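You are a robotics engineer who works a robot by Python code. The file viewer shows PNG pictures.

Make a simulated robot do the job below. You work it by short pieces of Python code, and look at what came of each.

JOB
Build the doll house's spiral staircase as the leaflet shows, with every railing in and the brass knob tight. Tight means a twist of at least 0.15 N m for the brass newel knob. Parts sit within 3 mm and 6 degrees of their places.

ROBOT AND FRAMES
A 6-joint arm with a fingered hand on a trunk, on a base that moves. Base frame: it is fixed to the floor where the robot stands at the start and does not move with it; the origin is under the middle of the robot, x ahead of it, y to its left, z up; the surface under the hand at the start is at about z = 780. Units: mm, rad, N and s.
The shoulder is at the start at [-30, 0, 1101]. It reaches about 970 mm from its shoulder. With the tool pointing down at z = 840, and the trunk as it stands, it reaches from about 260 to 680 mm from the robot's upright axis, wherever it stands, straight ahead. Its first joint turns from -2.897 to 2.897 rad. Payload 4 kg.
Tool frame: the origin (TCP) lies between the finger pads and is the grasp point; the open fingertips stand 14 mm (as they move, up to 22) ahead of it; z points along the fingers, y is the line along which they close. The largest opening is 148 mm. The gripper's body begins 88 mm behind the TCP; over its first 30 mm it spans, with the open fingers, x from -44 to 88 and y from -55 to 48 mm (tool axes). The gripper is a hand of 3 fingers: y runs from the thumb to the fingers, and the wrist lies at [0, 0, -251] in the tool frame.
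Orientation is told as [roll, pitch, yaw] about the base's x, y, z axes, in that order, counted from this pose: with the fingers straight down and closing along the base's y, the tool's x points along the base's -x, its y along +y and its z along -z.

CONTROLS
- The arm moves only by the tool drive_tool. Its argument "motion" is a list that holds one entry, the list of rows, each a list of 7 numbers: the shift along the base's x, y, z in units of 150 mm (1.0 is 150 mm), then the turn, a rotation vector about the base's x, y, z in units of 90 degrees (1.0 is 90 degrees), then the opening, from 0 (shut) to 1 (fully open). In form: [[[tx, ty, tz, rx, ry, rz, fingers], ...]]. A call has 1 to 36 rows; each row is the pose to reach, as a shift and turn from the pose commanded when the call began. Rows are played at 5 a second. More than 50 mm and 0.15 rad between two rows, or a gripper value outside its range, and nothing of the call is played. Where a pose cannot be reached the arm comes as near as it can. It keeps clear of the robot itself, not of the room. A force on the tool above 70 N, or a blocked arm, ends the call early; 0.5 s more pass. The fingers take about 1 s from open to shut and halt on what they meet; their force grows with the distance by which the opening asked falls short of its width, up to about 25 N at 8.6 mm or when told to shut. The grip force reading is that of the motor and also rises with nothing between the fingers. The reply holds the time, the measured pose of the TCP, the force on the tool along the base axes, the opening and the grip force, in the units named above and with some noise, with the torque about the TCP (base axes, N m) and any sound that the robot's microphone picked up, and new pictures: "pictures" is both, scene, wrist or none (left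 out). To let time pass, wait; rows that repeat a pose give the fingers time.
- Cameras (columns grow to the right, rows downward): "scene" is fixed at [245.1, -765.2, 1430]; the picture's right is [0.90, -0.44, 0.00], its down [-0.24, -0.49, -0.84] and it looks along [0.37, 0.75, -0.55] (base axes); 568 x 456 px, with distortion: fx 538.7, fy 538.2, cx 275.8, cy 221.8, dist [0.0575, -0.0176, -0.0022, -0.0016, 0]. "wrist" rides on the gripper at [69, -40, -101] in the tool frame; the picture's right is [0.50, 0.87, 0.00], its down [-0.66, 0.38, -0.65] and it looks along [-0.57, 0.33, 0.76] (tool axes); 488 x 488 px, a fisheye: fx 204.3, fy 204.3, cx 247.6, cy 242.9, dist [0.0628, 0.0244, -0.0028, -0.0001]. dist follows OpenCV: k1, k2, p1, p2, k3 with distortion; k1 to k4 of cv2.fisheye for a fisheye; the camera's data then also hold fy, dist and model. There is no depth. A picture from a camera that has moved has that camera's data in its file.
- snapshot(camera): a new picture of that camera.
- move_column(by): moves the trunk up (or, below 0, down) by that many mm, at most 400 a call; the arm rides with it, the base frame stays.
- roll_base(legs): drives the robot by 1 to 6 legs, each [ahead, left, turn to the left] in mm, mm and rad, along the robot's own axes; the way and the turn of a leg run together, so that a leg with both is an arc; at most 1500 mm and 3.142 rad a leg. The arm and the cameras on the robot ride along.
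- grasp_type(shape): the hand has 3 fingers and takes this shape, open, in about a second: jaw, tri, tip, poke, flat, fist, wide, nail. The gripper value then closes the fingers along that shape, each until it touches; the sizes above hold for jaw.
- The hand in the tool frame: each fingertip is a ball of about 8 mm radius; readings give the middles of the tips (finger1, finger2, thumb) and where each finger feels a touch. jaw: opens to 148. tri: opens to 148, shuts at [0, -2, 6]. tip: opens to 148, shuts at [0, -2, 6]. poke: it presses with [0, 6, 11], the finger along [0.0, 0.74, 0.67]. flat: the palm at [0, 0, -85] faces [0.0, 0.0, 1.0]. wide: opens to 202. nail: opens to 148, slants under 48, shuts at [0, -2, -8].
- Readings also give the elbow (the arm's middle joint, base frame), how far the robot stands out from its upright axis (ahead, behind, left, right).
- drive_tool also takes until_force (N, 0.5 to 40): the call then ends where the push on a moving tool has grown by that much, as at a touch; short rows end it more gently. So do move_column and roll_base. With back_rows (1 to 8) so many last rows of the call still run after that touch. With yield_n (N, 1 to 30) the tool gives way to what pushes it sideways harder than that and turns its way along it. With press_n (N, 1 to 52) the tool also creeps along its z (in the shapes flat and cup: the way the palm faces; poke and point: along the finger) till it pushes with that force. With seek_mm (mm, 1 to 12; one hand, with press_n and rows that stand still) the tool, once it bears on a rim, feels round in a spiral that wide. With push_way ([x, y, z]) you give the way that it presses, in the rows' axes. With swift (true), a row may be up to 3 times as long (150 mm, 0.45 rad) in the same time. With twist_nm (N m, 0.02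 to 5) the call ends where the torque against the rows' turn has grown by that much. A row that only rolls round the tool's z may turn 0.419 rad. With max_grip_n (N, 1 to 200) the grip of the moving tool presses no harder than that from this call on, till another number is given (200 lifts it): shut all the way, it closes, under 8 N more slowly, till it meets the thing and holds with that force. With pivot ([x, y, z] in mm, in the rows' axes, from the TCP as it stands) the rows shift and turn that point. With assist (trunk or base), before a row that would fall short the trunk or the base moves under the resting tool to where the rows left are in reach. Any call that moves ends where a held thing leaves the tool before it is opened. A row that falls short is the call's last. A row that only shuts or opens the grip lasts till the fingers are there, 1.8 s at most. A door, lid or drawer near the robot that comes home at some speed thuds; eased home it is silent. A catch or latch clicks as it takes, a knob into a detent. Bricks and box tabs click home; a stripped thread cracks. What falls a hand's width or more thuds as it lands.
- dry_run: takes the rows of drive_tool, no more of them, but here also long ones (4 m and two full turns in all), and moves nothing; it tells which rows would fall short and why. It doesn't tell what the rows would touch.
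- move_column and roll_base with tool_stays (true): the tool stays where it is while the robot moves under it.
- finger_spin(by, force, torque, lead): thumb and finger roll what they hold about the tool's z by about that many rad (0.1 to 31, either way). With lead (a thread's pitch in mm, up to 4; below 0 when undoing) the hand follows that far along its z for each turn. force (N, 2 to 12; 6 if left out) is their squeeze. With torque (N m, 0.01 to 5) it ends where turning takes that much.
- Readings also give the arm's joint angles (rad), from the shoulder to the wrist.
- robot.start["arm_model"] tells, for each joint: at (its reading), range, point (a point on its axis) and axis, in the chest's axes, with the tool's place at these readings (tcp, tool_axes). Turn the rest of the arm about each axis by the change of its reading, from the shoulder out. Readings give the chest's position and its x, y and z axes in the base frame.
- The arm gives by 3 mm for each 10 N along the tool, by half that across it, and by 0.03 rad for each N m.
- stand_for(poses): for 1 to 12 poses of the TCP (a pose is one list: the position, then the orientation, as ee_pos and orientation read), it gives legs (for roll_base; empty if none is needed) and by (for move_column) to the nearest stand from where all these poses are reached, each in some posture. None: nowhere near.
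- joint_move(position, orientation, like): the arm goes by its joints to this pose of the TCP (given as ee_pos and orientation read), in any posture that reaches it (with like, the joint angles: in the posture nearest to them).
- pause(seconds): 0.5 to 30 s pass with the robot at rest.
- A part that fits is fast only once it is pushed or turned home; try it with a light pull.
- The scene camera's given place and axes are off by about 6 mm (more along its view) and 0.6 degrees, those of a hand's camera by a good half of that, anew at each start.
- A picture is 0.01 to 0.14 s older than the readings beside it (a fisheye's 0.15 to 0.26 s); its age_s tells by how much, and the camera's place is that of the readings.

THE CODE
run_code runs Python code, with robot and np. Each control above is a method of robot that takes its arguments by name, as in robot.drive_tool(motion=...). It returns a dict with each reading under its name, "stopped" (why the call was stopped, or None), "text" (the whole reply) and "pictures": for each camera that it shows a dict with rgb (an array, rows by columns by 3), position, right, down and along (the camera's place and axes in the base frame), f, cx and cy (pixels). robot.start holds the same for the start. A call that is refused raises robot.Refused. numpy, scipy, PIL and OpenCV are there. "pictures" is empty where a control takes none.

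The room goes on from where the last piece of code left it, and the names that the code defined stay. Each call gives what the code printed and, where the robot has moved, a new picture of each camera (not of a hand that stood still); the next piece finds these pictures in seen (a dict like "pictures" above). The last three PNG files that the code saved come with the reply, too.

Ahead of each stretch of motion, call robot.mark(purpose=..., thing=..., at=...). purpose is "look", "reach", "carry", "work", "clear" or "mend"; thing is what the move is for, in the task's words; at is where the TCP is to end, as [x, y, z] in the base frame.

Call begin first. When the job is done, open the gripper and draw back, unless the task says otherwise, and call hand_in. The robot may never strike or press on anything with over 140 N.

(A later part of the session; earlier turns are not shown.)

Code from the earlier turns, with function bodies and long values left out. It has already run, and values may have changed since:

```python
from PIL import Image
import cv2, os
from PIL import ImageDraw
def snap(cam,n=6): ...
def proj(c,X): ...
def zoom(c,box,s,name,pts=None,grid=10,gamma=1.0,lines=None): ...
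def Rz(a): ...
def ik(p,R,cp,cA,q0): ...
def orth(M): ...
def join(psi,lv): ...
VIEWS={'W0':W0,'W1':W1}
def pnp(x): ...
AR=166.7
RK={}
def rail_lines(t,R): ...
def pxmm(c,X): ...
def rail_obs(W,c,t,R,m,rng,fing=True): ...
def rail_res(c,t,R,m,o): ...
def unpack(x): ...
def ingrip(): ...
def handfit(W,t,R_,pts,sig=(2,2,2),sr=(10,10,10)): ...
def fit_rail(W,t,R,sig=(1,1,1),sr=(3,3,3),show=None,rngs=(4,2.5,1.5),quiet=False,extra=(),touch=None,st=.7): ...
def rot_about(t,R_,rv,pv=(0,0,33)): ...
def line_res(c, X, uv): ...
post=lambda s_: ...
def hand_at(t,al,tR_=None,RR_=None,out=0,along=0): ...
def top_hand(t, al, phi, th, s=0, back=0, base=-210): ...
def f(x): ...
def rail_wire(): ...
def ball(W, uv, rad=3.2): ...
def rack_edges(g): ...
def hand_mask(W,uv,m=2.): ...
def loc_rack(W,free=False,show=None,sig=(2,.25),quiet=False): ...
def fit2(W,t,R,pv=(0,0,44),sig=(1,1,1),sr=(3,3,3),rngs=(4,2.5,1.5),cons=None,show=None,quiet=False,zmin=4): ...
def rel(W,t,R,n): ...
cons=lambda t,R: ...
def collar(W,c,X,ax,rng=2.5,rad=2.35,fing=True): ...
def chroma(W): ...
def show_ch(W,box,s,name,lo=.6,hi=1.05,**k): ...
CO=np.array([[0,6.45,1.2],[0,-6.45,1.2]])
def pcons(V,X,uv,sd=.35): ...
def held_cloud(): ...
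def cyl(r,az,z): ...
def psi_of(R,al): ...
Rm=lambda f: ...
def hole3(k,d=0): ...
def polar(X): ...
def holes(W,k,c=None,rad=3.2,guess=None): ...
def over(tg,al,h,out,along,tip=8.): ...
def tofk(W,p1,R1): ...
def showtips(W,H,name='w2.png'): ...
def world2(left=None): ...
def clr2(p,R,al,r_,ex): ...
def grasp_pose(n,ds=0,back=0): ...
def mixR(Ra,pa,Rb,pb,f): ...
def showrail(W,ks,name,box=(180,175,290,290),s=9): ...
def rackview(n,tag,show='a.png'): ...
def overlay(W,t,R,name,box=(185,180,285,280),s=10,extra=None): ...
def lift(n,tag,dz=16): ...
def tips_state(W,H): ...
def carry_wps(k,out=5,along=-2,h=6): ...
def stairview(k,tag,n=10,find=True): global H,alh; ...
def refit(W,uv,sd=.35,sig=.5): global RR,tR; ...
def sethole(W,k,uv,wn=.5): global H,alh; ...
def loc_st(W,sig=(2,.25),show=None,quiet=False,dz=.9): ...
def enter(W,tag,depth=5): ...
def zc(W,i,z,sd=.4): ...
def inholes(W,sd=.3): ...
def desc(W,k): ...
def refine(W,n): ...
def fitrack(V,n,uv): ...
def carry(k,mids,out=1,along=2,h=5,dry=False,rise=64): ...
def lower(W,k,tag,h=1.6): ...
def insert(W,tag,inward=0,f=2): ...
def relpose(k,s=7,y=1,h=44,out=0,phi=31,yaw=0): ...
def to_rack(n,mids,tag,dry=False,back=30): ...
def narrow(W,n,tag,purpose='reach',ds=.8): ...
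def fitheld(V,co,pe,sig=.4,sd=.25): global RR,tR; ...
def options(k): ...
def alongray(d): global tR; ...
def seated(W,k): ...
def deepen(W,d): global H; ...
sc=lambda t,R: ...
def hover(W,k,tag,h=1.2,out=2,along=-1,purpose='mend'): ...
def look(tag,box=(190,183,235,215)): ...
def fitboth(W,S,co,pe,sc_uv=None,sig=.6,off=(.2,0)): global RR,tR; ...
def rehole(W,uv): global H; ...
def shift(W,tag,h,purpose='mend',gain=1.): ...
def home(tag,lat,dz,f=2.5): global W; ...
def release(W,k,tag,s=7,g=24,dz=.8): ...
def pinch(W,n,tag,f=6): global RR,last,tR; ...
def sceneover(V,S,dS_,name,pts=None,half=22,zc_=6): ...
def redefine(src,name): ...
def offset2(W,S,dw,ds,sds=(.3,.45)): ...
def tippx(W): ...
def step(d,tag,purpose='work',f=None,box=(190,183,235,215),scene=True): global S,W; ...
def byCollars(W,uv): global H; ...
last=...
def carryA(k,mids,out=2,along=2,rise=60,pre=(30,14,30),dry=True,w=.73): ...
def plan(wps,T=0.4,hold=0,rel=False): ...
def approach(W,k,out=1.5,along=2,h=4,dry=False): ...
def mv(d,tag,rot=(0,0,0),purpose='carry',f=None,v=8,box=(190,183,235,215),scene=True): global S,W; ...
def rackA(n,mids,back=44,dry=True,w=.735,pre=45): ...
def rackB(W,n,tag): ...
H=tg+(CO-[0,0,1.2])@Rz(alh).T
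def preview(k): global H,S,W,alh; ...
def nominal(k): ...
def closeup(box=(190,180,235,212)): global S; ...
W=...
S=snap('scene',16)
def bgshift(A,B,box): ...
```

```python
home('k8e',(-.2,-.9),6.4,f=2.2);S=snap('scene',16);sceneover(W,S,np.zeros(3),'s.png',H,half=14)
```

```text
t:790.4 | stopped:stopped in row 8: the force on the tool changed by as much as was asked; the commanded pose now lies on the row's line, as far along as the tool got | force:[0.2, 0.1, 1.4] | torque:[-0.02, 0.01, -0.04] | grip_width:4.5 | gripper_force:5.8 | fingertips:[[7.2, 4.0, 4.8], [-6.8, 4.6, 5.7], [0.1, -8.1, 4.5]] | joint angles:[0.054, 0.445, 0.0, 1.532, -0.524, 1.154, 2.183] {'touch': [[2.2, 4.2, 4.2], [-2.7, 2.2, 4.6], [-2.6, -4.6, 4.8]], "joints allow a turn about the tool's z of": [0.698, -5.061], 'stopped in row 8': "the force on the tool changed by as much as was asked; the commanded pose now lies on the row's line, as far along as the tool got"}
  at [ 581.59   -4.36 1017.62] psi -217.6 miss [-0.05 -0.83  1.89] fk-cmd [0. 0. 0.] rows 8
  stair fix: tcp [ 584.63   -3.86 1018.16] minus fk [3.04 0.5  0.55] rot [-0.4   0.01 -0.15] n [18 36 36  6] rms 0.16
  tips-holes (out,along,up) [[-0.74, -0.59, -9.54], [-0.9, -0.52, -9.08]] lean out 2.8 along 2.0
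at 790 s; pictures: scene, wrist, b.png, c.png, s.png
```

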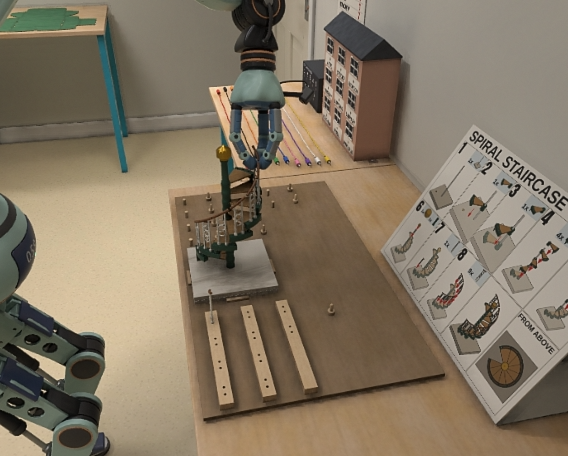

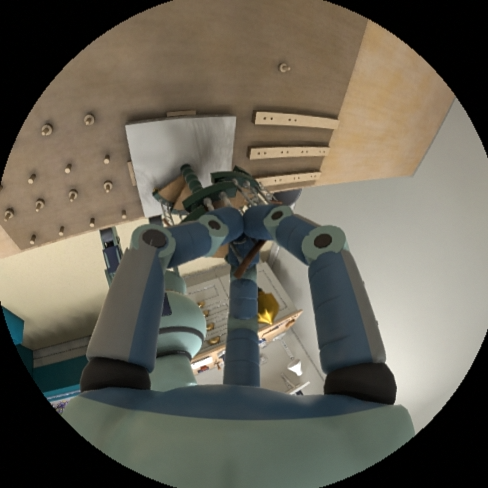

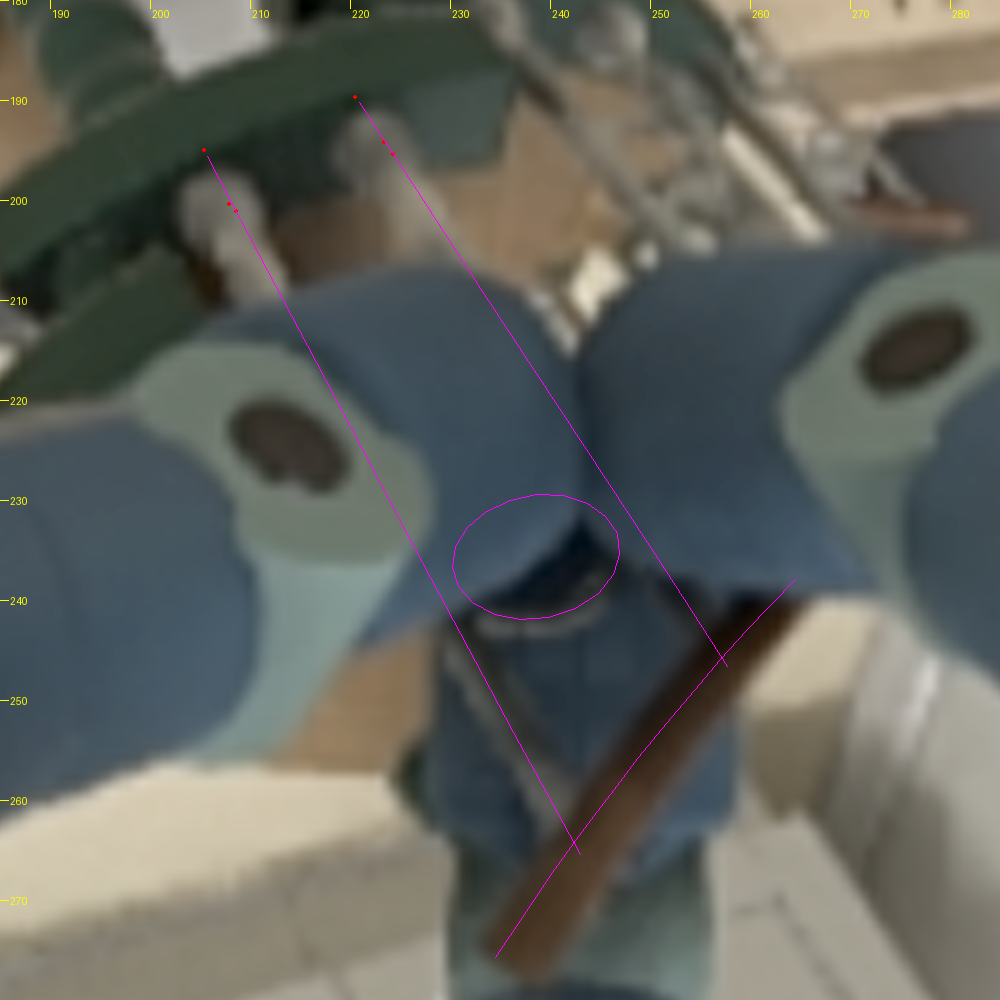

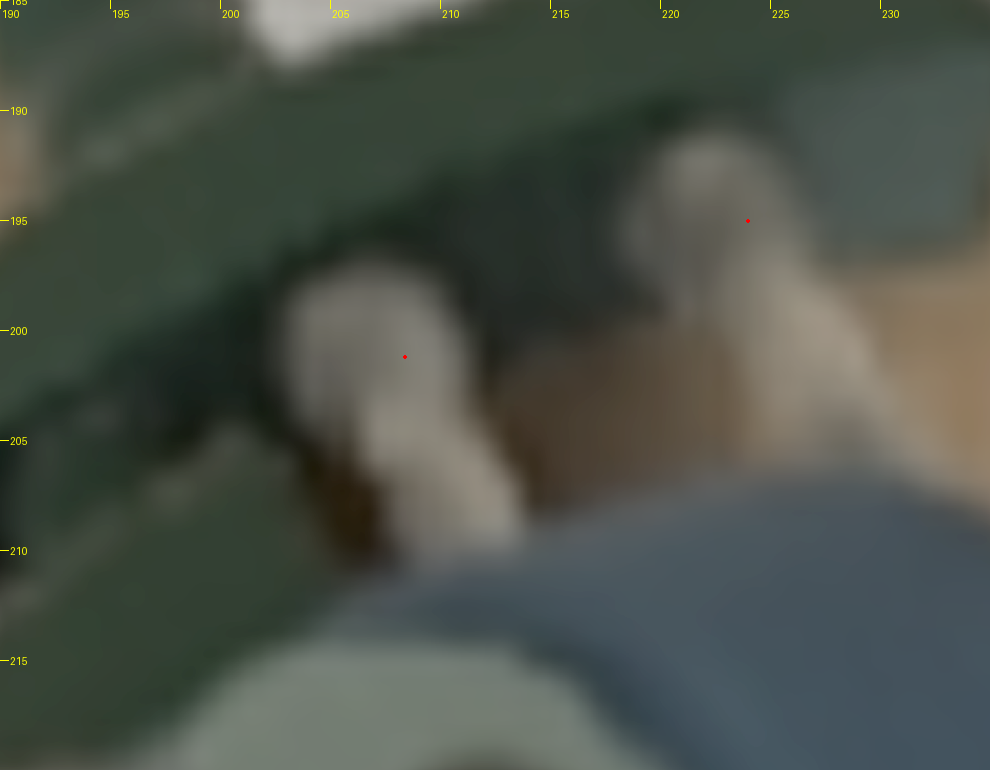

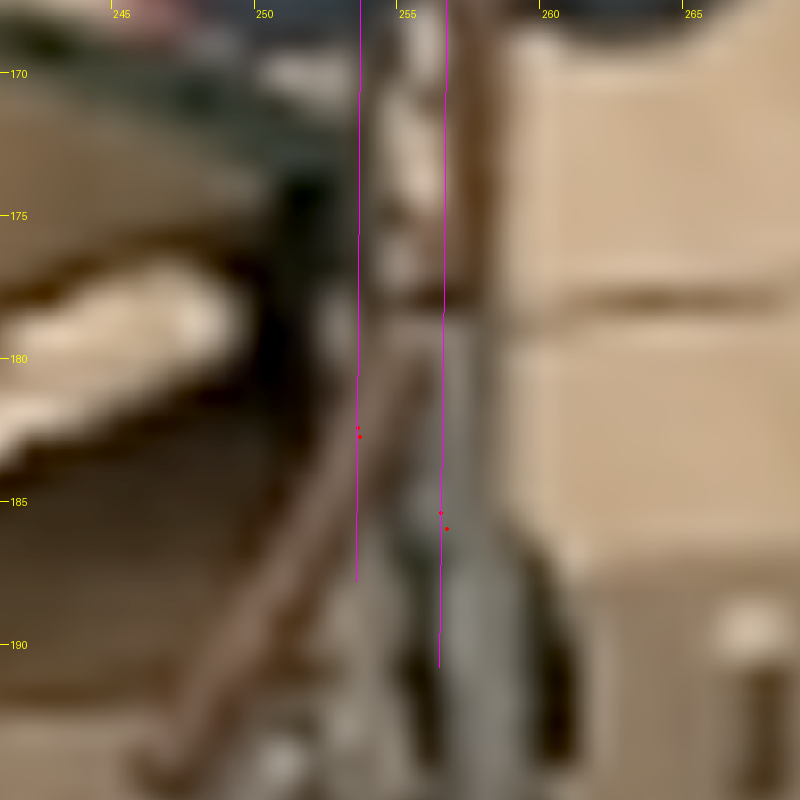

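```python
byCollars(W,[(207.0,201.1),(222.5,195.2)]);seated(W,8);W=release(W,8,'k8f')
```

```text
seat shift [0.5 1.1 0. ]
  pinch [ 5.63 -2.79 44.43] axis [11.72 25.1 ] psi-al -217.86562504461205
[{'R7': (7.7, 1), 'R8': (2.9, 19)}, {'sknob': (7.0, 24), 'R7': (5.1, 1), 'R8': (5.5, 1)}]
  at [ 582.4    -4.74 1017.03] psi -217.6 miss [-0.56 -0.39 -1.39] fk-cmd [-0.56 -0.39 -1.39] rows 9
  stair fix: tcp [ 586.37   -3.66 1017.93] minus fk [3.96 1.08 0.9 ] rot [-0.32 -0.04 -0.13] n [18 36 36  6] rms 0.17
  pinch [ 7.35 -2.6  44.2 ] axis [11.93 25.12] psi-al -217.82900493767883
at 793 s; pictures: scene, wrist, a.png
```

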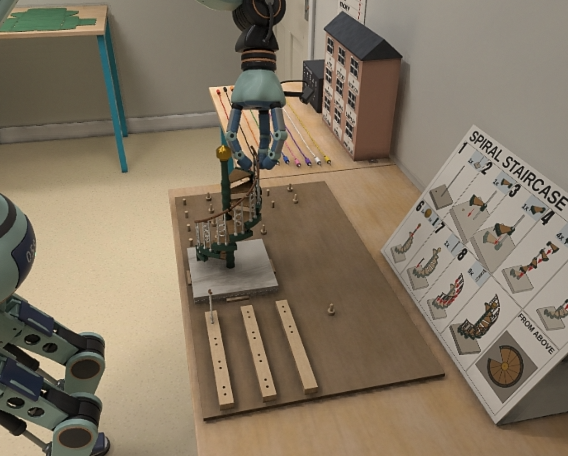

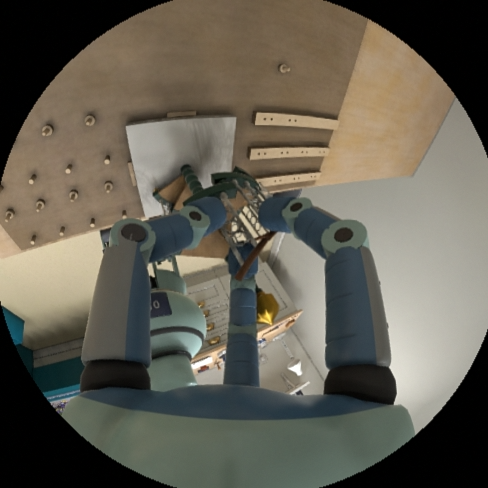

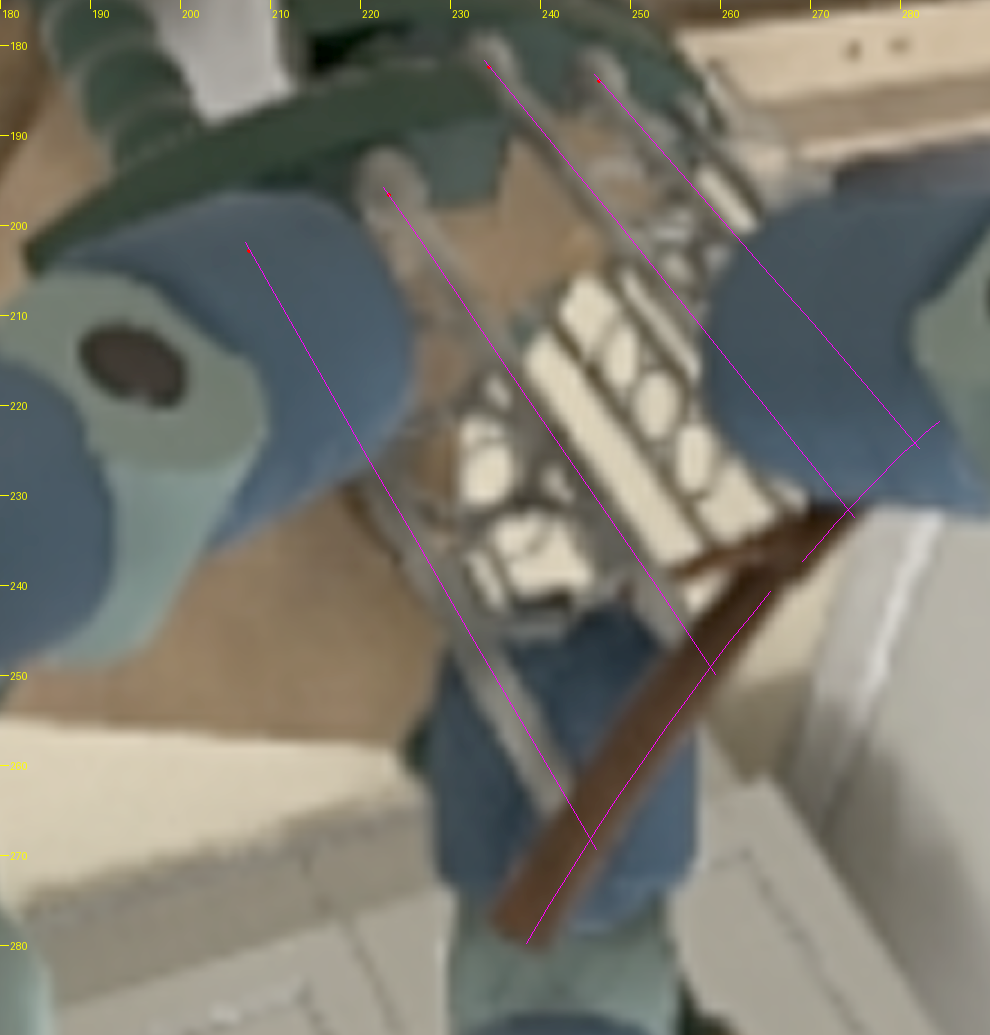

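```python
rackA('0a',[((628,-5,1080),.1,200),((600,-115,1055),.4,200),((490,-165,990),.78,200)],w=.74,back=46)
```

```text
[ 580.49   14.65 1057.58] [ 432.2  -143.92  889.84] -217.62992502849593 -43.300000000000004
rows 29 {'sknob': (6.9, 0.0, 24), 'R7': (4.7, 0.0, 1), 'R8': (4.5, 0.3, 0)} J5 -0.52..0.68 J6min 0.54 J7 -2.11..2.18 J4min 1.36 err 0.0 maxdq 0.30
not run 30 every row is in reach
fingertips at the last pose, as now bent (base frame): [[429.0, -124.0, 894.0], [455.0, -145.0, 885.0], [422.0, -153.0, 876.0]]
at 793 s; pictures: scene, wrist
```

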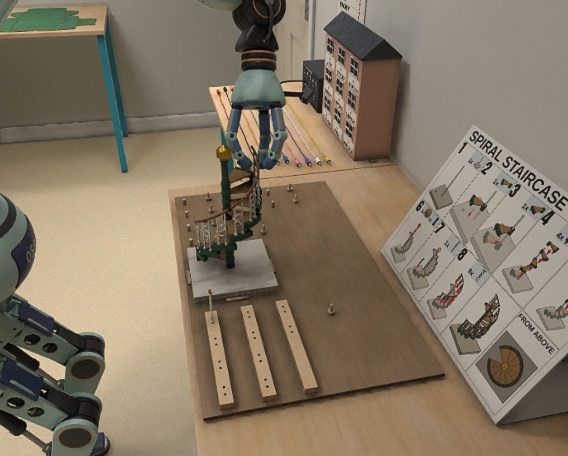

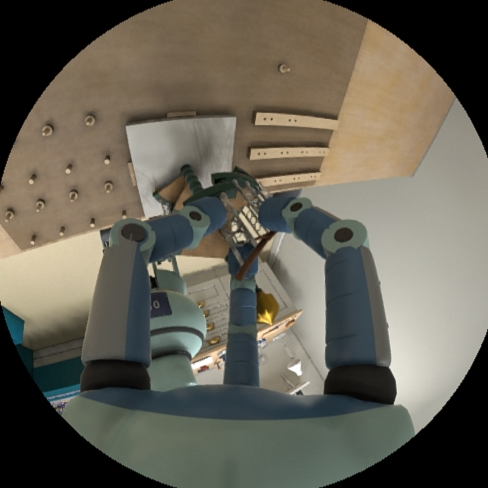

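```python
W=rackA('0a',[((628,-5,1080),.1,200),((600,-115,1055),.4,200),((490,-165,990),.78,200)],w=.74,back=46,dry=False)
if W: zoom(W,(150,120,320,290),6,'a.png',gamma=.75,lines=[proj(W['cw'],l) for l in rail_lines(RK['0a'],Rz(AR))],pts=proj(W['cw'],RK['0a']+CO@Rz(AR).T))
```

```text
[ 580.49   14.65 1057.58] [ 432.2  -143.92  889.84] -217.62992502849593 -43.300000000000004
rows 29 {'sknob': (6.9, 0.0, 24), 'R7': (4.7, 0.0, 1), 'R8': (4.5, 0.3, 0)} J5 -0.52..0.68 J6min 0.54 J7 -2.11..2.18 J4min 1.36 err 0.0 maxdq 0.30
  at [ 431.5  -143.97  891.4 ] psi -43.1 miss [-0.7  -0.05  1.56] fk-cmd [-1.26 -0.44  0.17] rows 30
  rack fix: tcp [ 433.32 -145.88  892.44] minus fk [ 1.82 -1.91  1.04] rot [ 0.14  0.17 -0.31] n 81 rms 0.09 []
at 799 s; pictures: scene, wrist, a.png
```

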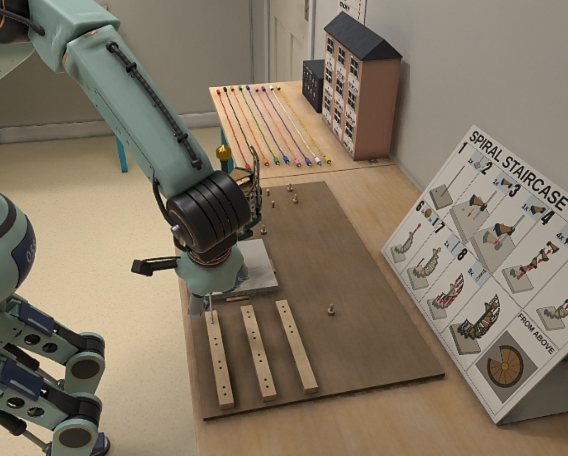

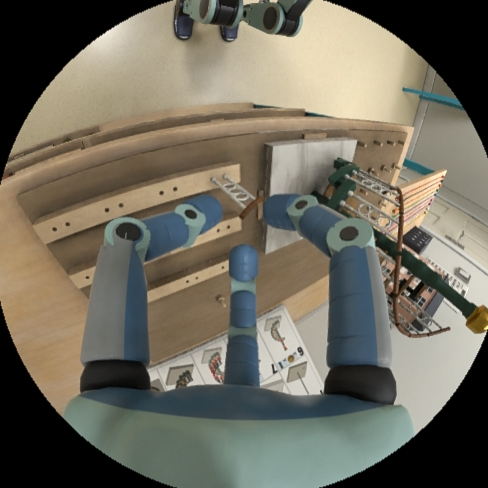

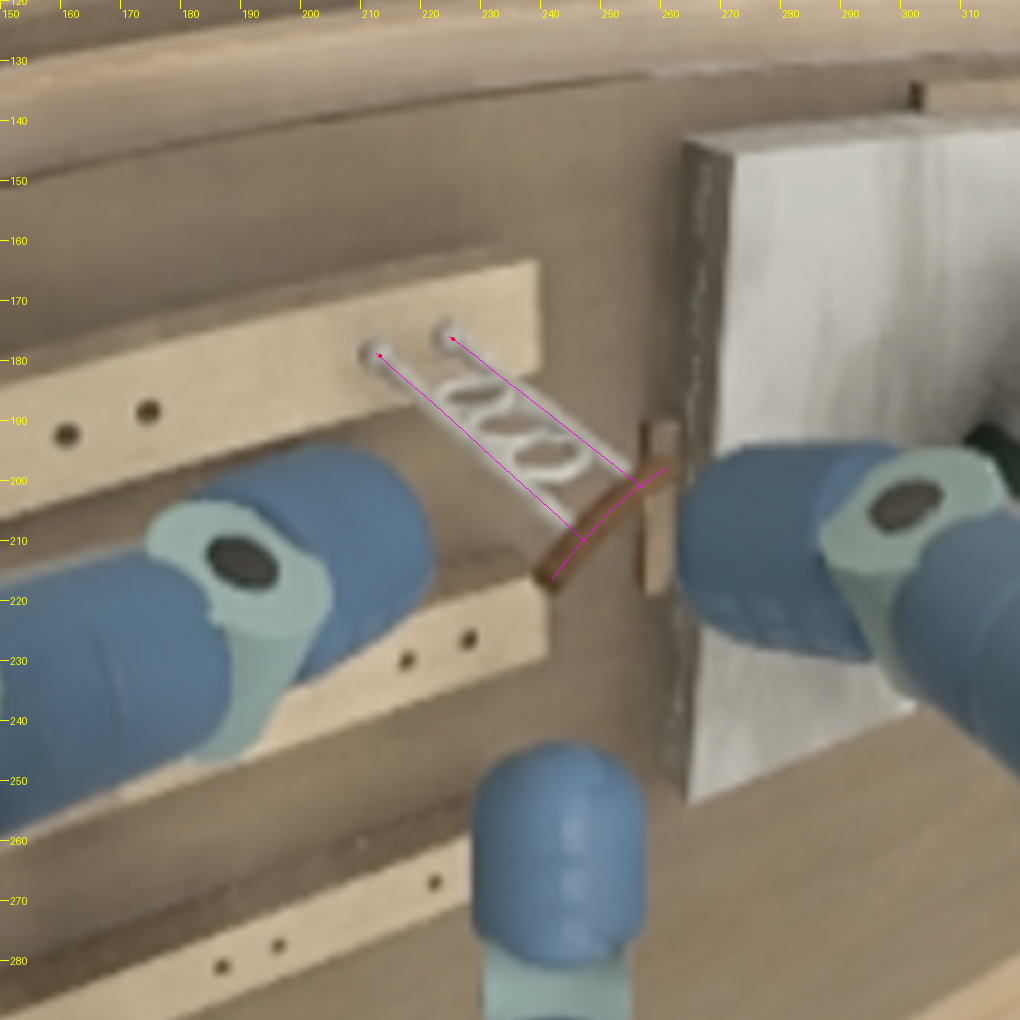

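```python
refine(W,'0a');W=rackB(W,'0a','r9a')
```

```text
rack offset (array([ 0.61, -0.58,  0.  ]), array([-0.72, -0.22,  0.01]))
rows 6 {'Rk0a': (8.0, 5.0, 1)} J5 0.47..0.49 J6min 1.21 J7 -2.14..-2.11 J4min 1.37 err 0.0 maxdq 0.03
  at [ 436.14 -120.44  849.38] psi -43.2 miss [ 0.56  0.09 -0.72] fk-cmd [-0.69 -0.35 -0.54] rows 8
  rack fix: tcp [ 437.43 -121.35  849.19] minus fk [ 1.29 -0.91 -0.19] rot [ 0.04  0.08 -0.01] n 61 rms 0.07 []
  pinch [ 4.71 -1.41 44.42] axis [ 0.12 28.61]
at 801 s; pictures: scene, wrist, a.png
```

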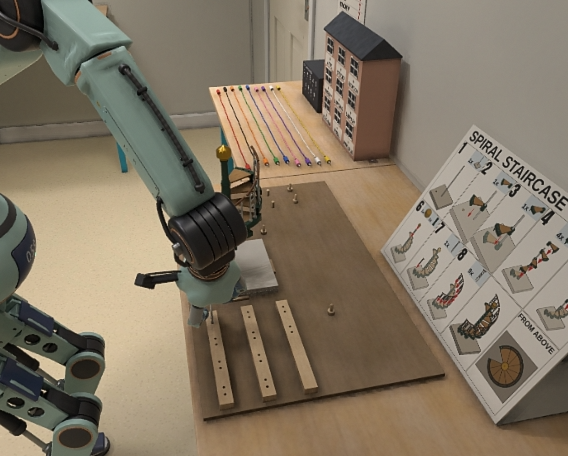

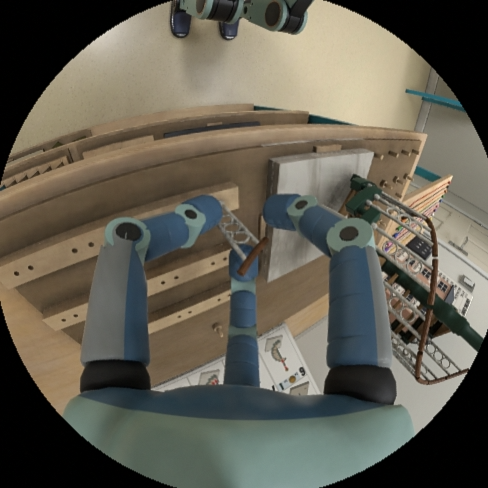

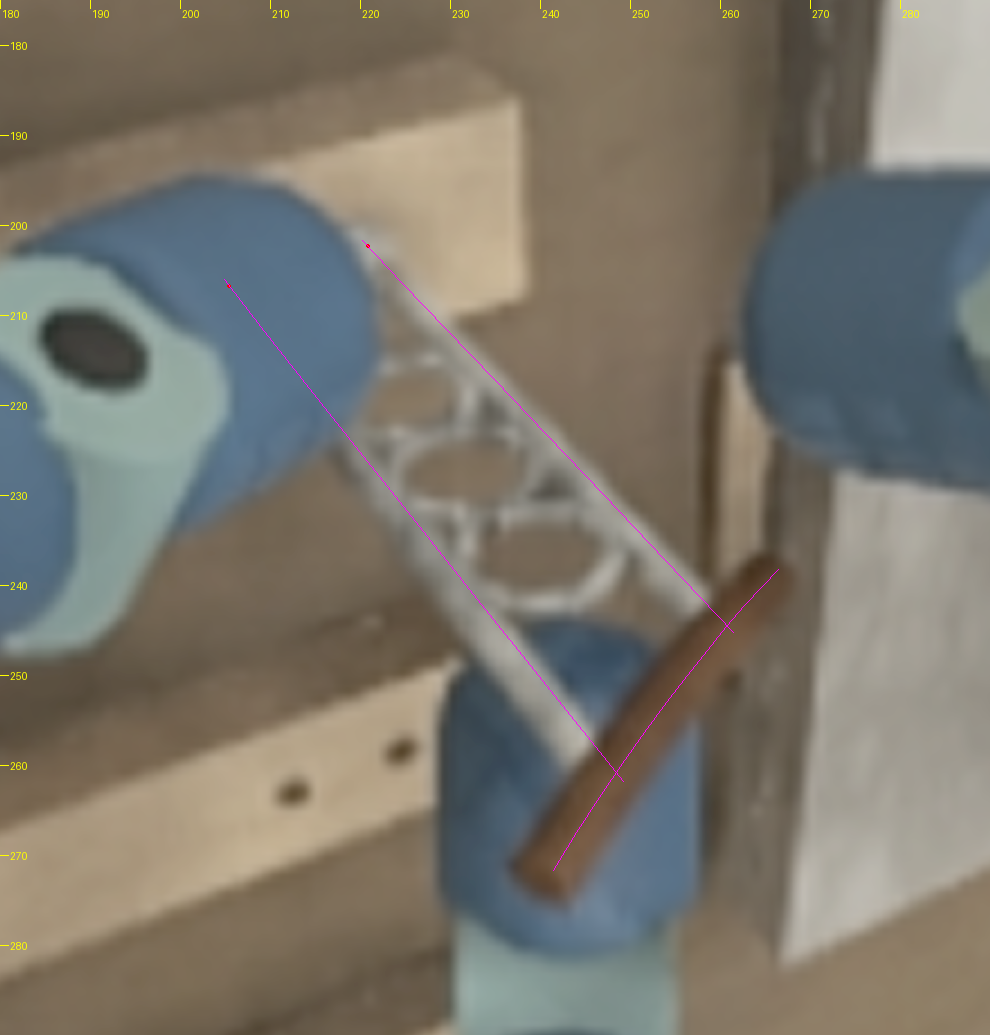

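```python
refine(W,'0a');V=pinch(W,'0a','r9');zoom(V,(185,180,285,280),10,'c.png',gamma=.75)
```

```text
rack offset (array([-0.17,  0.56,  0.  ]), array([-0.18, -0.29, -0.01]))
t:802.9 | force:[1.0, -0.4, -0.4] | torque:[-0.01, 0.04, -0.01] | grip_width:1.9 | gripper_force:5.9 | fingertips:[[6.6, 2.6, 4.7], [-8.6, 4.5, 6.2], [-0.1, -6.4, 4.2]] | joint angles:[0.784, 0.836, 0.0, 1.428, 0.489, 1.222, -2.135] {'mean force': [-0.01, 0.28, 0.29], 'touch': [[2.1, 1.9, 4.7], [-3.6, 2.0, 5.7], None], "joints allow a turn about the tool's z of": [5.061, -0.873]}
  rack fix: tcp [ 438.66 -124.02  851.79] minus fk [ 1.09 -1.18  0.25] rot [0.04 0.04 0.12] n 65 rms 0.07 []
  pinch [ 3.1   0.34 47.03]
fit d [-2.97  0.04  0.21 -0.   -3.68  1.93] sd [0.74 0.33 0.8  0.4  0.97 1.31] foot sd [0.25 0.21 0.75] n 13 [False  True] 6 cost 6.3 w 2.07
(array([-0.14,  0.08,  0.3 ]), array([-0.  , -3.68,  1.93]))
  tips [[10.6, -5.2, 48.3], [-3.6, -0.4, 44.9], [9.3, 4.7, 43.3]] touch [[7.1, -2.6, 47.1], [2.0, -0.6, 45.2], None]
  foot [ 441.2  -121.28  801.35] yaw 168.6 lean out -3.7 along 0.2
at 803 s; pictures: scene, wrist, a.png, c.png
```

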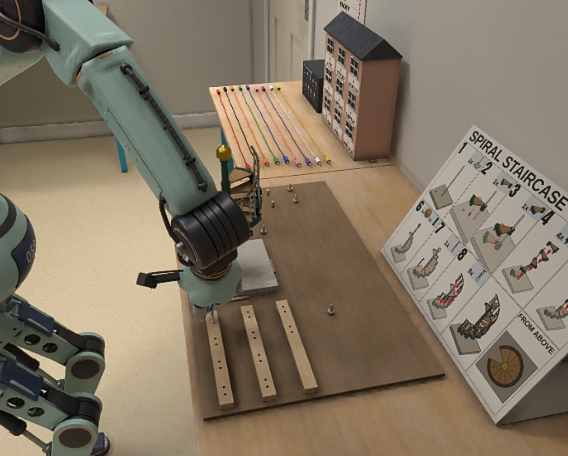

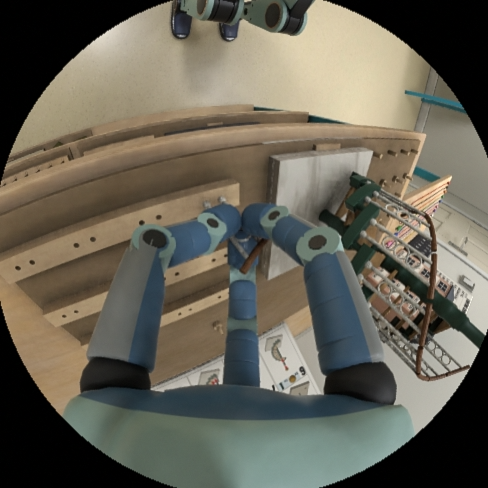

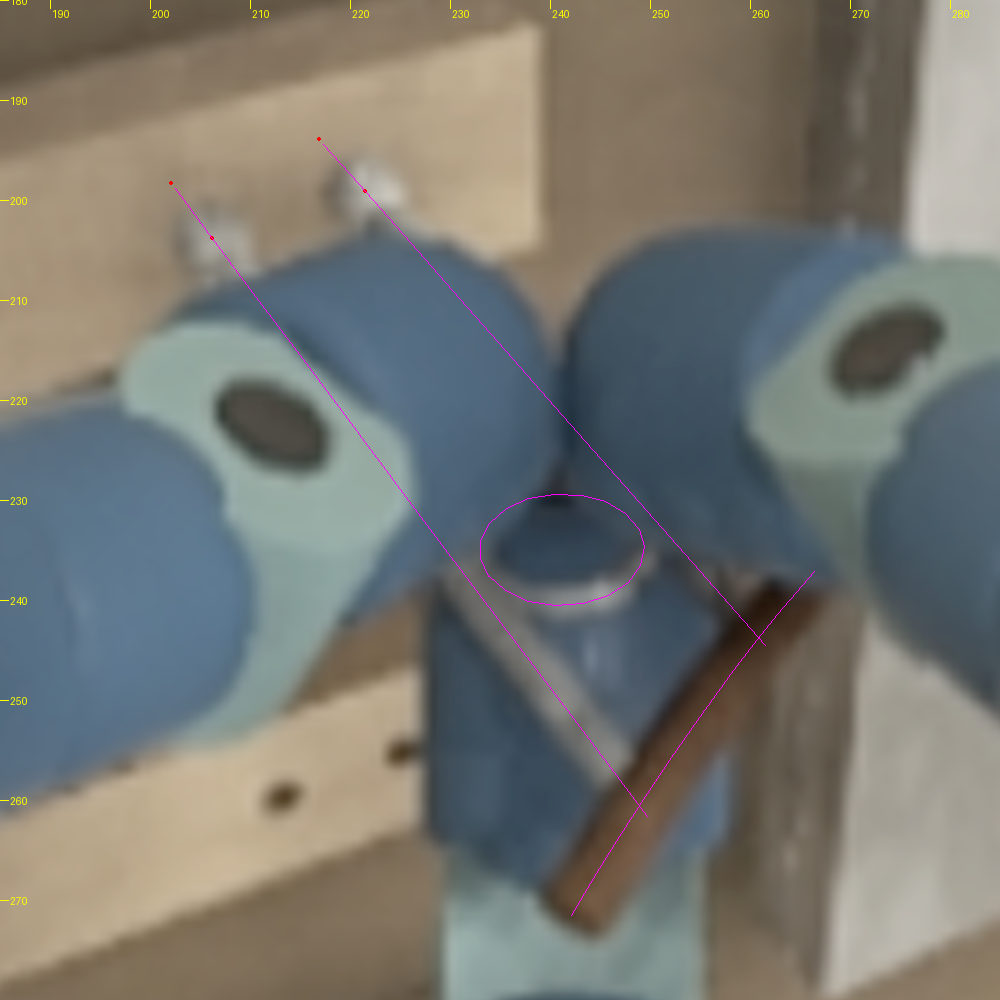

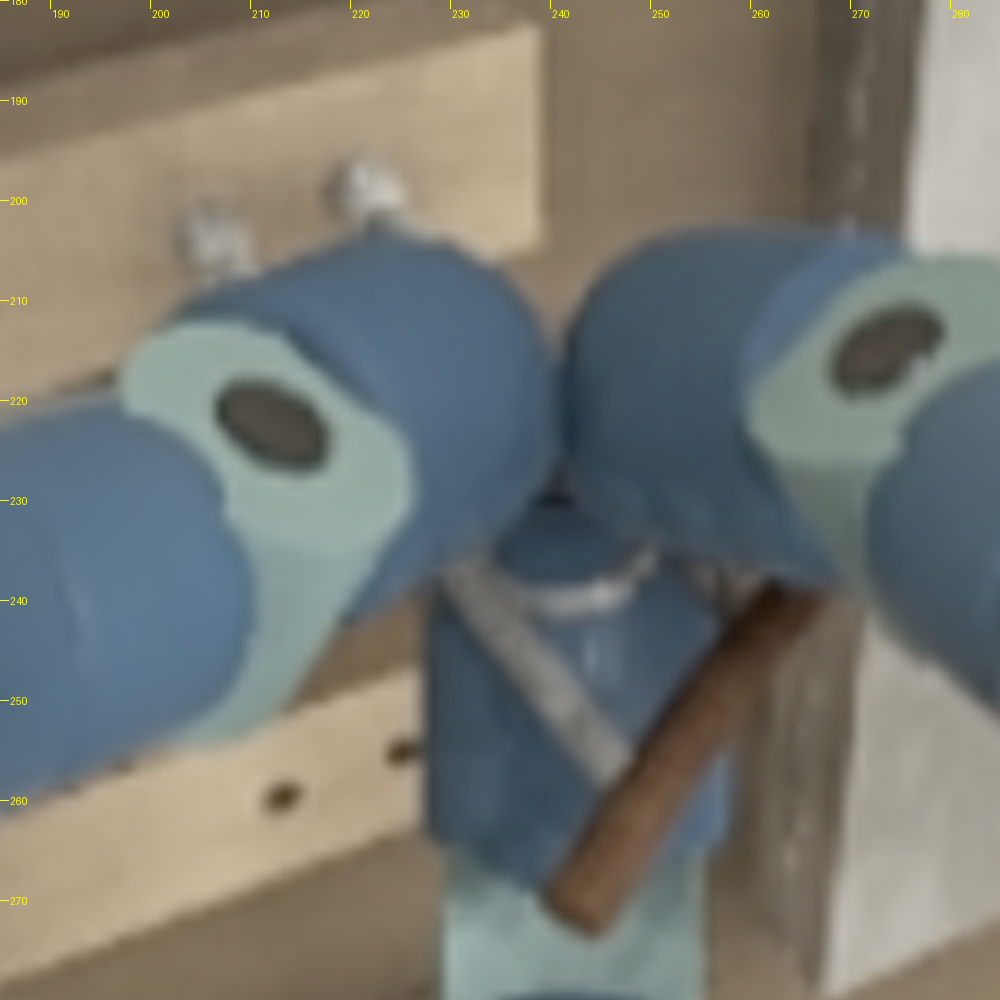

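```python
ks=[k for k in VIEWS if k[0]=='r' and k[-1]=='b'];print(ks)
ims=[]
for k in ks[-12:]:
    im=zoom(VIEWS[k],(192,190,282,280),3.6,None,gamma=.75,grid=0);ImageDraw.Draw(im).text((4,4),k,fill=(255,0,0));ims.append(np.array(im))
while len(ims)%4: ims.append(np.zeros_like(ims[0]))
Image.fromarray(np.vstack([np.hstack(ims[i:i+4]) for i in range(0,len(ims),4)])).save('a.png')
print([k for k in VIEWS if k[0]=='r'])
```

```text
['rb9b', 'r1b', 'r2b', 'r3b', 'r4b', 'r5b', 'r6b', 'r7b', 'r8b', 'r9b']
['rb5', 'rb6', 'rb7', 'rb8', 'rb9', 'rb9b', 'r1a', 'r1b', 'r1c', 'r2a', 'r2b', 'r2c', 'r3a', 'r3b', 'r3d', 'r3c', 'r4a', 'r4b', 'r4c', 'r5a', 'r5b', 'r5c', 'r6p', 'r6a', 'r6b', 'r6c', 'r7a', 'r7b', 'r7c', 'r8a', 'r8b', 'r8c', 'r9a', 'r9b']
at 803 s; pictures: a.png
```

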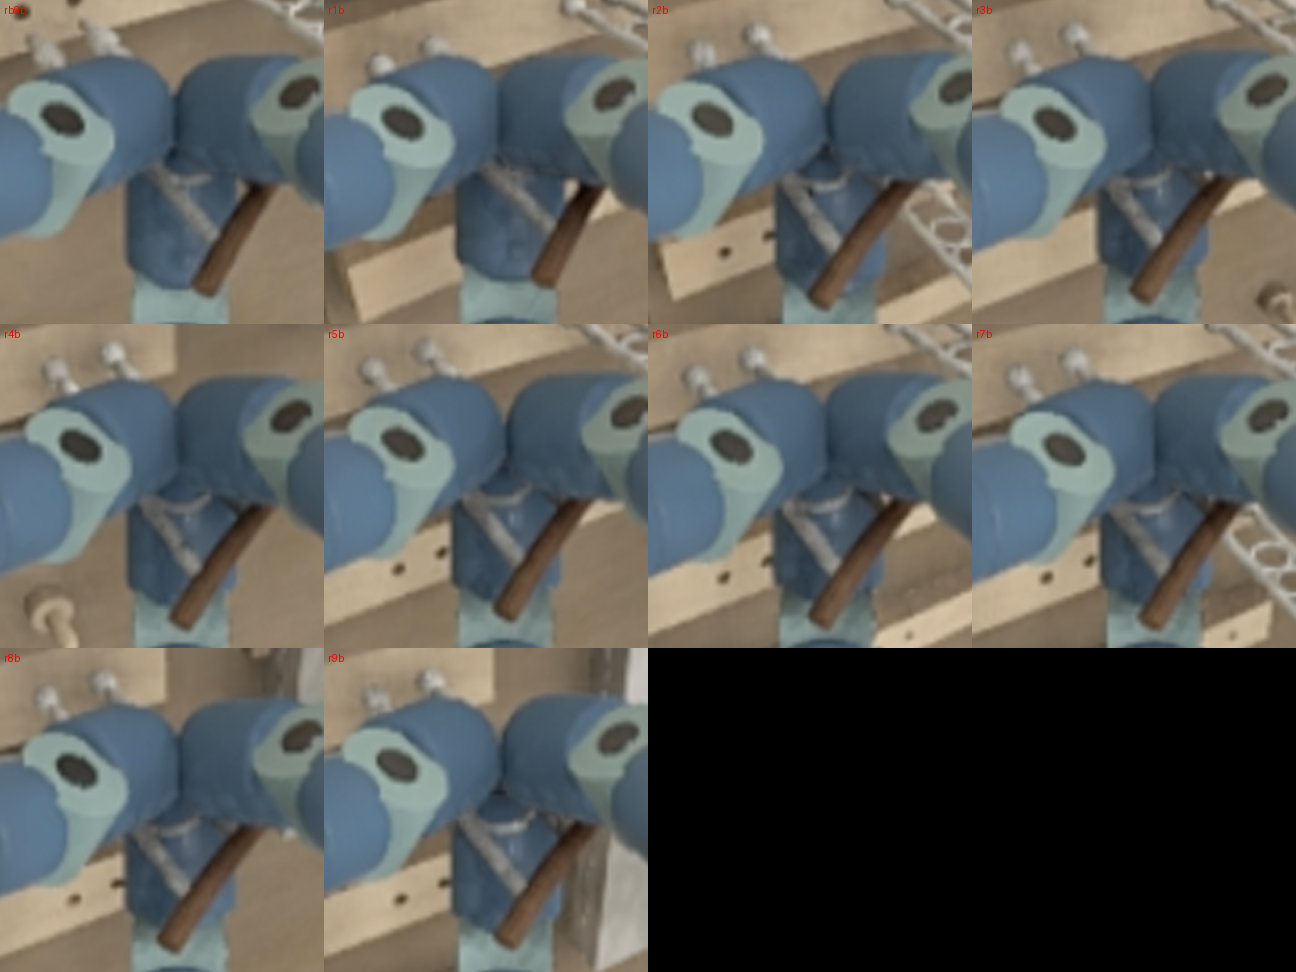

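```python
tR,RR=fitrack(VIEWS['r9b'],'0a',[(206.5,203.9),(222.0,199.0)])
V=lift('0a','r9');print(last['touch'],last['grip_width']);zoom(V,(190,183,235,215),22,'c.png',gamma=.75,grid=5)
```

```text
fit d [-2.69  0.12  0.5  -0.21 -3.36  2.39] sd [0.51 0.23 0.51 0.25 0.54 0.97] foot sd [0.25 0.17 0.48] n 13 [False  True] 6 cost 6.4 w 2.04
(array([-0.11,  0.01,  0.57]), array([-0.21, -3.36,  2.39]))
t:804.4 | force:[-0.7, 0.4, 0.2] | torque:[0.0, 0.01, 0.0] | grip_width:1.4 | gripper_force:6.1 | fingertips:[[6.6, 2.6, 4.7], [-7.9, 4.6, 5.7], [-0.1, -6.4, 4.2]] | joint angles:[0.785, 0.81, 0.0, 1.429, 0.483, 1.244, -2.124] {'mean force': [-0.06, -0.04, -0.09], 'touch': [[2.7, 1.9, 6.2], [-4.2, 2.0, 5.2], None], "joints allow a turn about the tool's z of": [5.061, -0.873]}
  at [ 438.39 -122.86  866.57] psi -43.1 miss [ 0.82 -0.02 -0.98] fk-cmd [0. 0. 0.] rows 7
  rack fix: tcp [ 439.4  -124.18  866.35] minus fk [ 1.01 -1.33 -0.22] rot [0.07 0.03 0.03] n 67 rms 0.08 []
[[2.7, 1.9, 6.2], [-4.2, 2.0, 5.2], None] 1.4
at 804 s; pictures: scene, wrist, b.png, c.png
```

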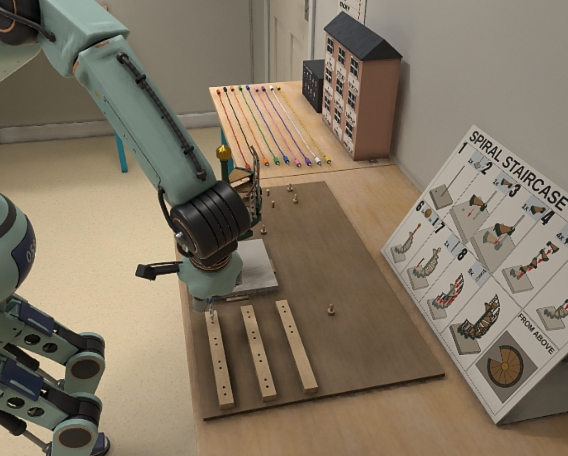

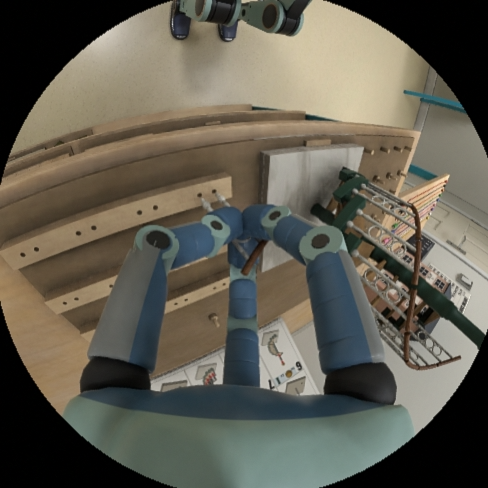

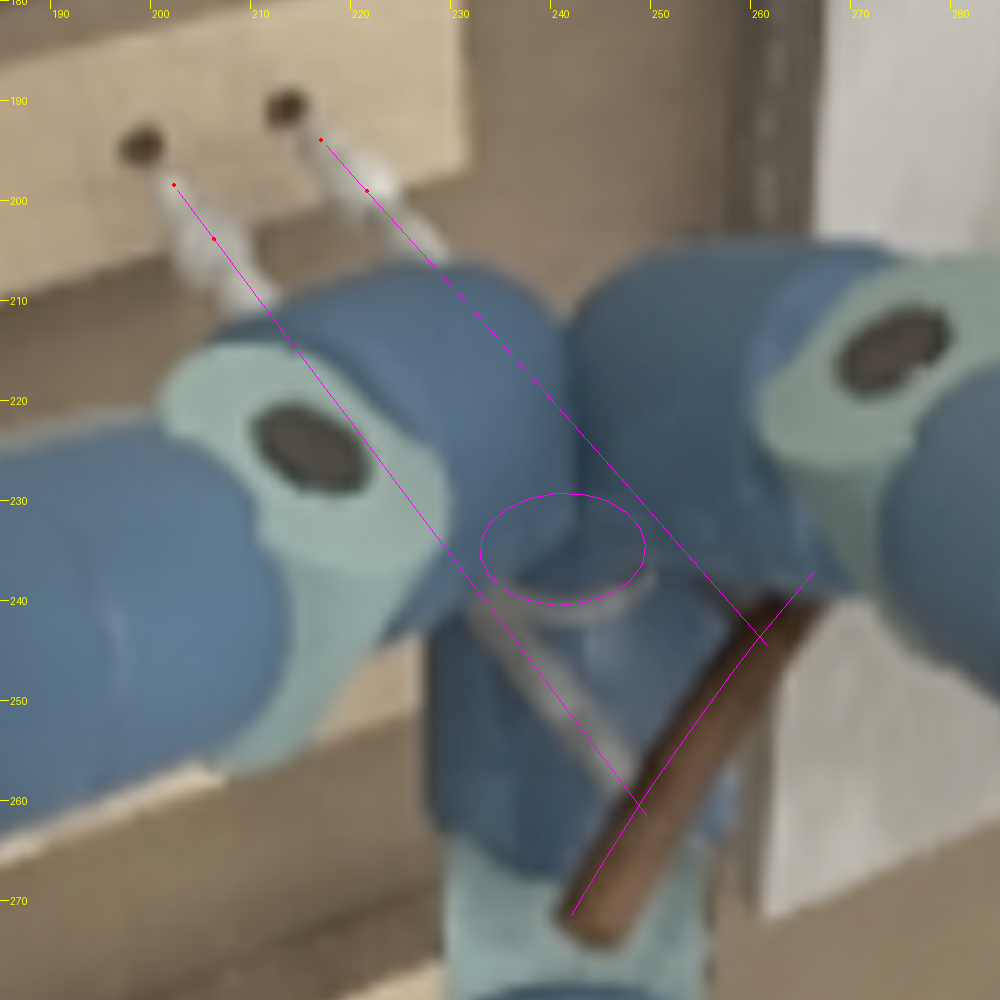

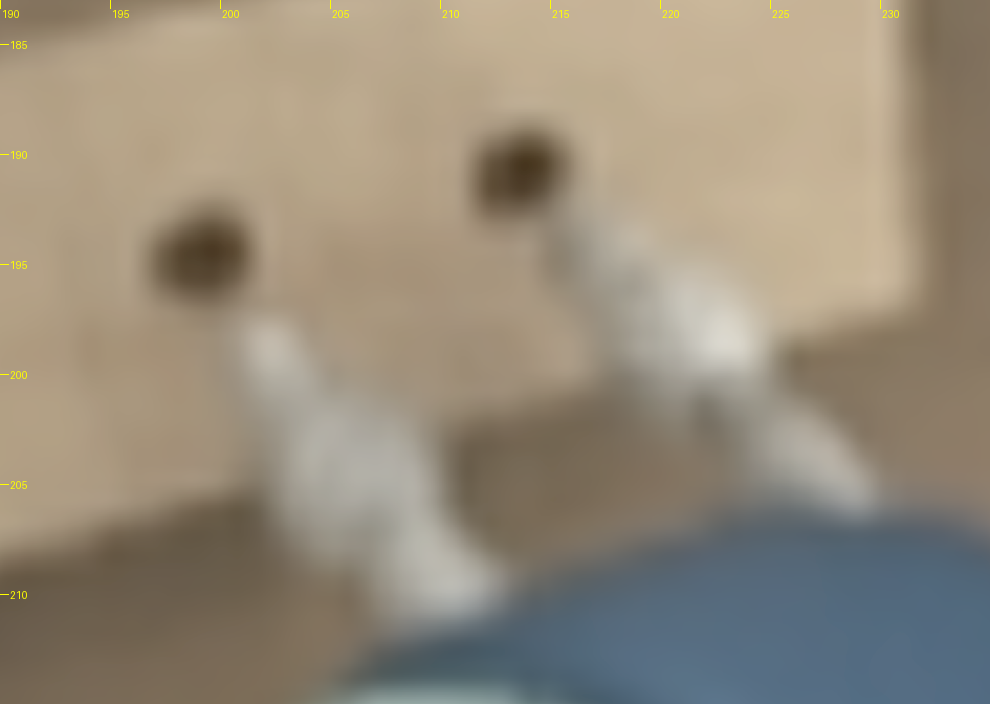

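```python
fitheld(V,[(205.9,204.3),(221.2,198.8)],[(202.0,199.1),(216.7,194.2)],sig=.5);ingrip();print(tR)
options(9);OFFS=np.array([3.3,.5,.7])
wps=carryA(9,[((490,-160,1000),.22,200),((600,-115,1055),.55,200),((635,-20,1085),.84,200)],w=.7,rise=55,out=2,along=2)
rows,o=plan(wps);q=np.array(last['joint angles'])
for oo in o[::2]:
    q,e=ik(oo[:3],join(oo[3],oo[4:7]),np.array(last['chest position']),orth(np.array(last['chest axes'])),q);print(oo[:4].round(0),q.round(2),round(float(e),1))
```

```text
fit d [-0.14 -0.06  0.52  0.76 -0.54  2.68] sd [0.4  0.17 0.33 0.13 0.28 0.86] foot sd [0.27 0.15 0.33] n 12 [False  True] 5 cost 6.4 w 2.1
  tips [[10.2, -5.7, 47.5], [-3.2, -0.3, 44.8], [9.4, 4.2, 42.4]] touch [[7.1, -4.0, 45.2], [1.4, -0.1, 44.7], None]
  foot [ 441.65 -121.75  817.19] yaw 171.8 lean out -4.0 along -0.3
[-14.27 -18.48  43.65]
-1 0 {'R8': (1.2, 1)} -574.1 [ 4.82 30.18] [-0.72  0.69  1.92]
1 0 {'R8': (3.1, 1)} -573.6 [ 6.55 30.18] [-0.73  0.73  1.92]
1 2 {'R8': (4.2, 1)} -573.7 [ 6.53 32.17] [-0.8   0.72  2.  ]
3 2 {'R8': (6.0, 1)} -573.1 [ 8.22 32.17] [-0.81  0.76  2.  ]
end [ 593.44   58.31 1080.39] -43.083107001416195 -184.00684861130895
rows 25 {} J5 -0.73..0.71 J6min 0.50 J7 -2.12..1.94 J4min 1.41 err 0.0 maxdq 0.36
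27
every row is in reach
fingertips at the last pose, as now bent (base frame): [[603.0, 53.0, 1079.0], [588.0, 51.0, 1077.0], [597.0, 62.0, 1073.0]]
[ 438. -123.  874.  -43.] [ 0.79  0.8   0.    1.43  0.48  1.26 -2.12] 0.0
[ 442. -126.  921.  -45.] [ 0.8   0.72  0.    1.43  0.48  1.32 -2.06] 0.0
[ 463. -140.  958.  -58.] [ 0.81  0.66  0.    1.41  0.55  1.3  -1.87] 0.0
[ 486. -155.  992.  -71.] [ 0.83  0.61  0.    1.41  0.64  1.27 -1.67] 0.0
[ 516. -149. 1013.  -85.] [ 0.78  0.53  0.    1.48  0.68  1.14 -1.43] 0.0
[ 548. -136. 1029.  -99.] [ 0.71  0.44  0.    1.56  0.7   0.97 -1.18] 0.0
[ 581. -123. 1045. -112.] [ 0.62  0.37  0.    1.63  0.71  0.79 -0.91] 0.0
[ 605. -102. 1059. -126.] [ 0.52  0.3   0.    1.69  0.6   0.62 -0.53] 0.0
[ 616.  -71. 1069. -140.] [0.38 0.24 0.   1.74 0.26 0.52 0.07] 0.0
[ 628.  -39. 1079. -153.] [ 0.24  0.2   0.    1.76 -0.2   0.51  0.78] 0.0
[ 626.   -4. 1084. -166.] [ 0.1   0.18  0.    1.78 -0.53  0.62  1.37] 0.0
[ 604.   38. 1082. -178.] [-0.03  0.16  0.    1.83 -0.69  0.79  1.76] 0.0
[ 593.   58. 1080. -184.] [-0.09  0.15  0.    1.84 -0.73  0.87  1.94] 0.0
at 804 s; pictures: scene, wrist
```

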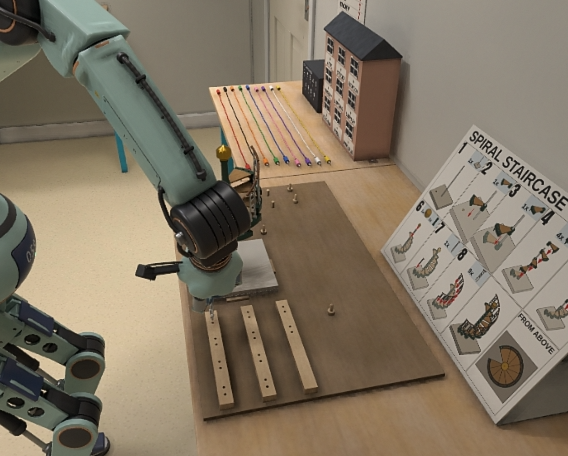

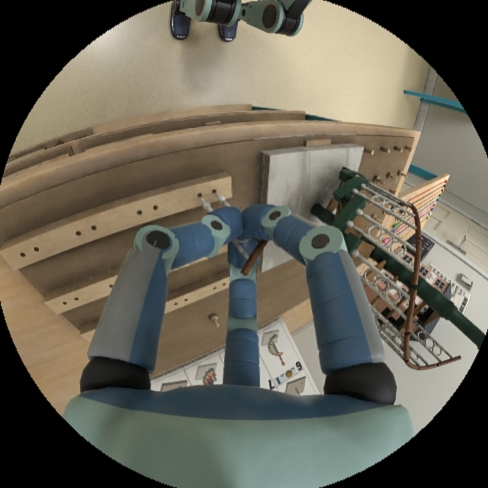

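```python
wps=carryA(9,[((490,-160,1000),.22,200),((600,-115,1055),.55,200),((635,-20,1085),.84,200)],w=.66,rise=55,out=2,along=1,dry=False)
preview(9)
```

```text
end [ 593.94   57.43 1080.44] -43.083107001416195 -183.9719991935481
rows 26 {} J5 -0.70..0.70 J6min 0.52 J7 -2.12..1.90 J4min 1.40 err 0.0 maxdq 0.33
28
t:810.1 | force:[0.5, -0.1, -1.2] | torque:[0.02, -0.01, -0.05] | grip_width:1.0 | gripper_force:6.0 | fingertips:[[6.6, 2.6, 4.7], [-7.9, 4.6, 5.7], [-0.1, -6.4, 4.2]] | joint angles:[-0.082, 0.155, 0.0, 1.826, -0.696, 0.881, 1.899] {'mean force': [-0.43, 0.05, 0.33], 'touch': [[3.0, 2.3, 4.7], [-4.0, 2.1, 5.9], None], "joints allow a turn about the tool's z of": [1.047, -4.887]}
  at [ 593.67   56.97 1082.68] psi -184.0 miss [-0.26 -0.47  2.24] fk-cmd [-0.26 -0.47  2.24] rows 28
  stair fix: tcp [ 596.78   57.9  1083.32] minus fk [3.11 0.93 0.64] rot [-0.4  -0.07 -0.04] n [ 9 36 36 13] rms 0.13
at 810 s; pictures: scene, wrist, b.png, c.png, s.png
```

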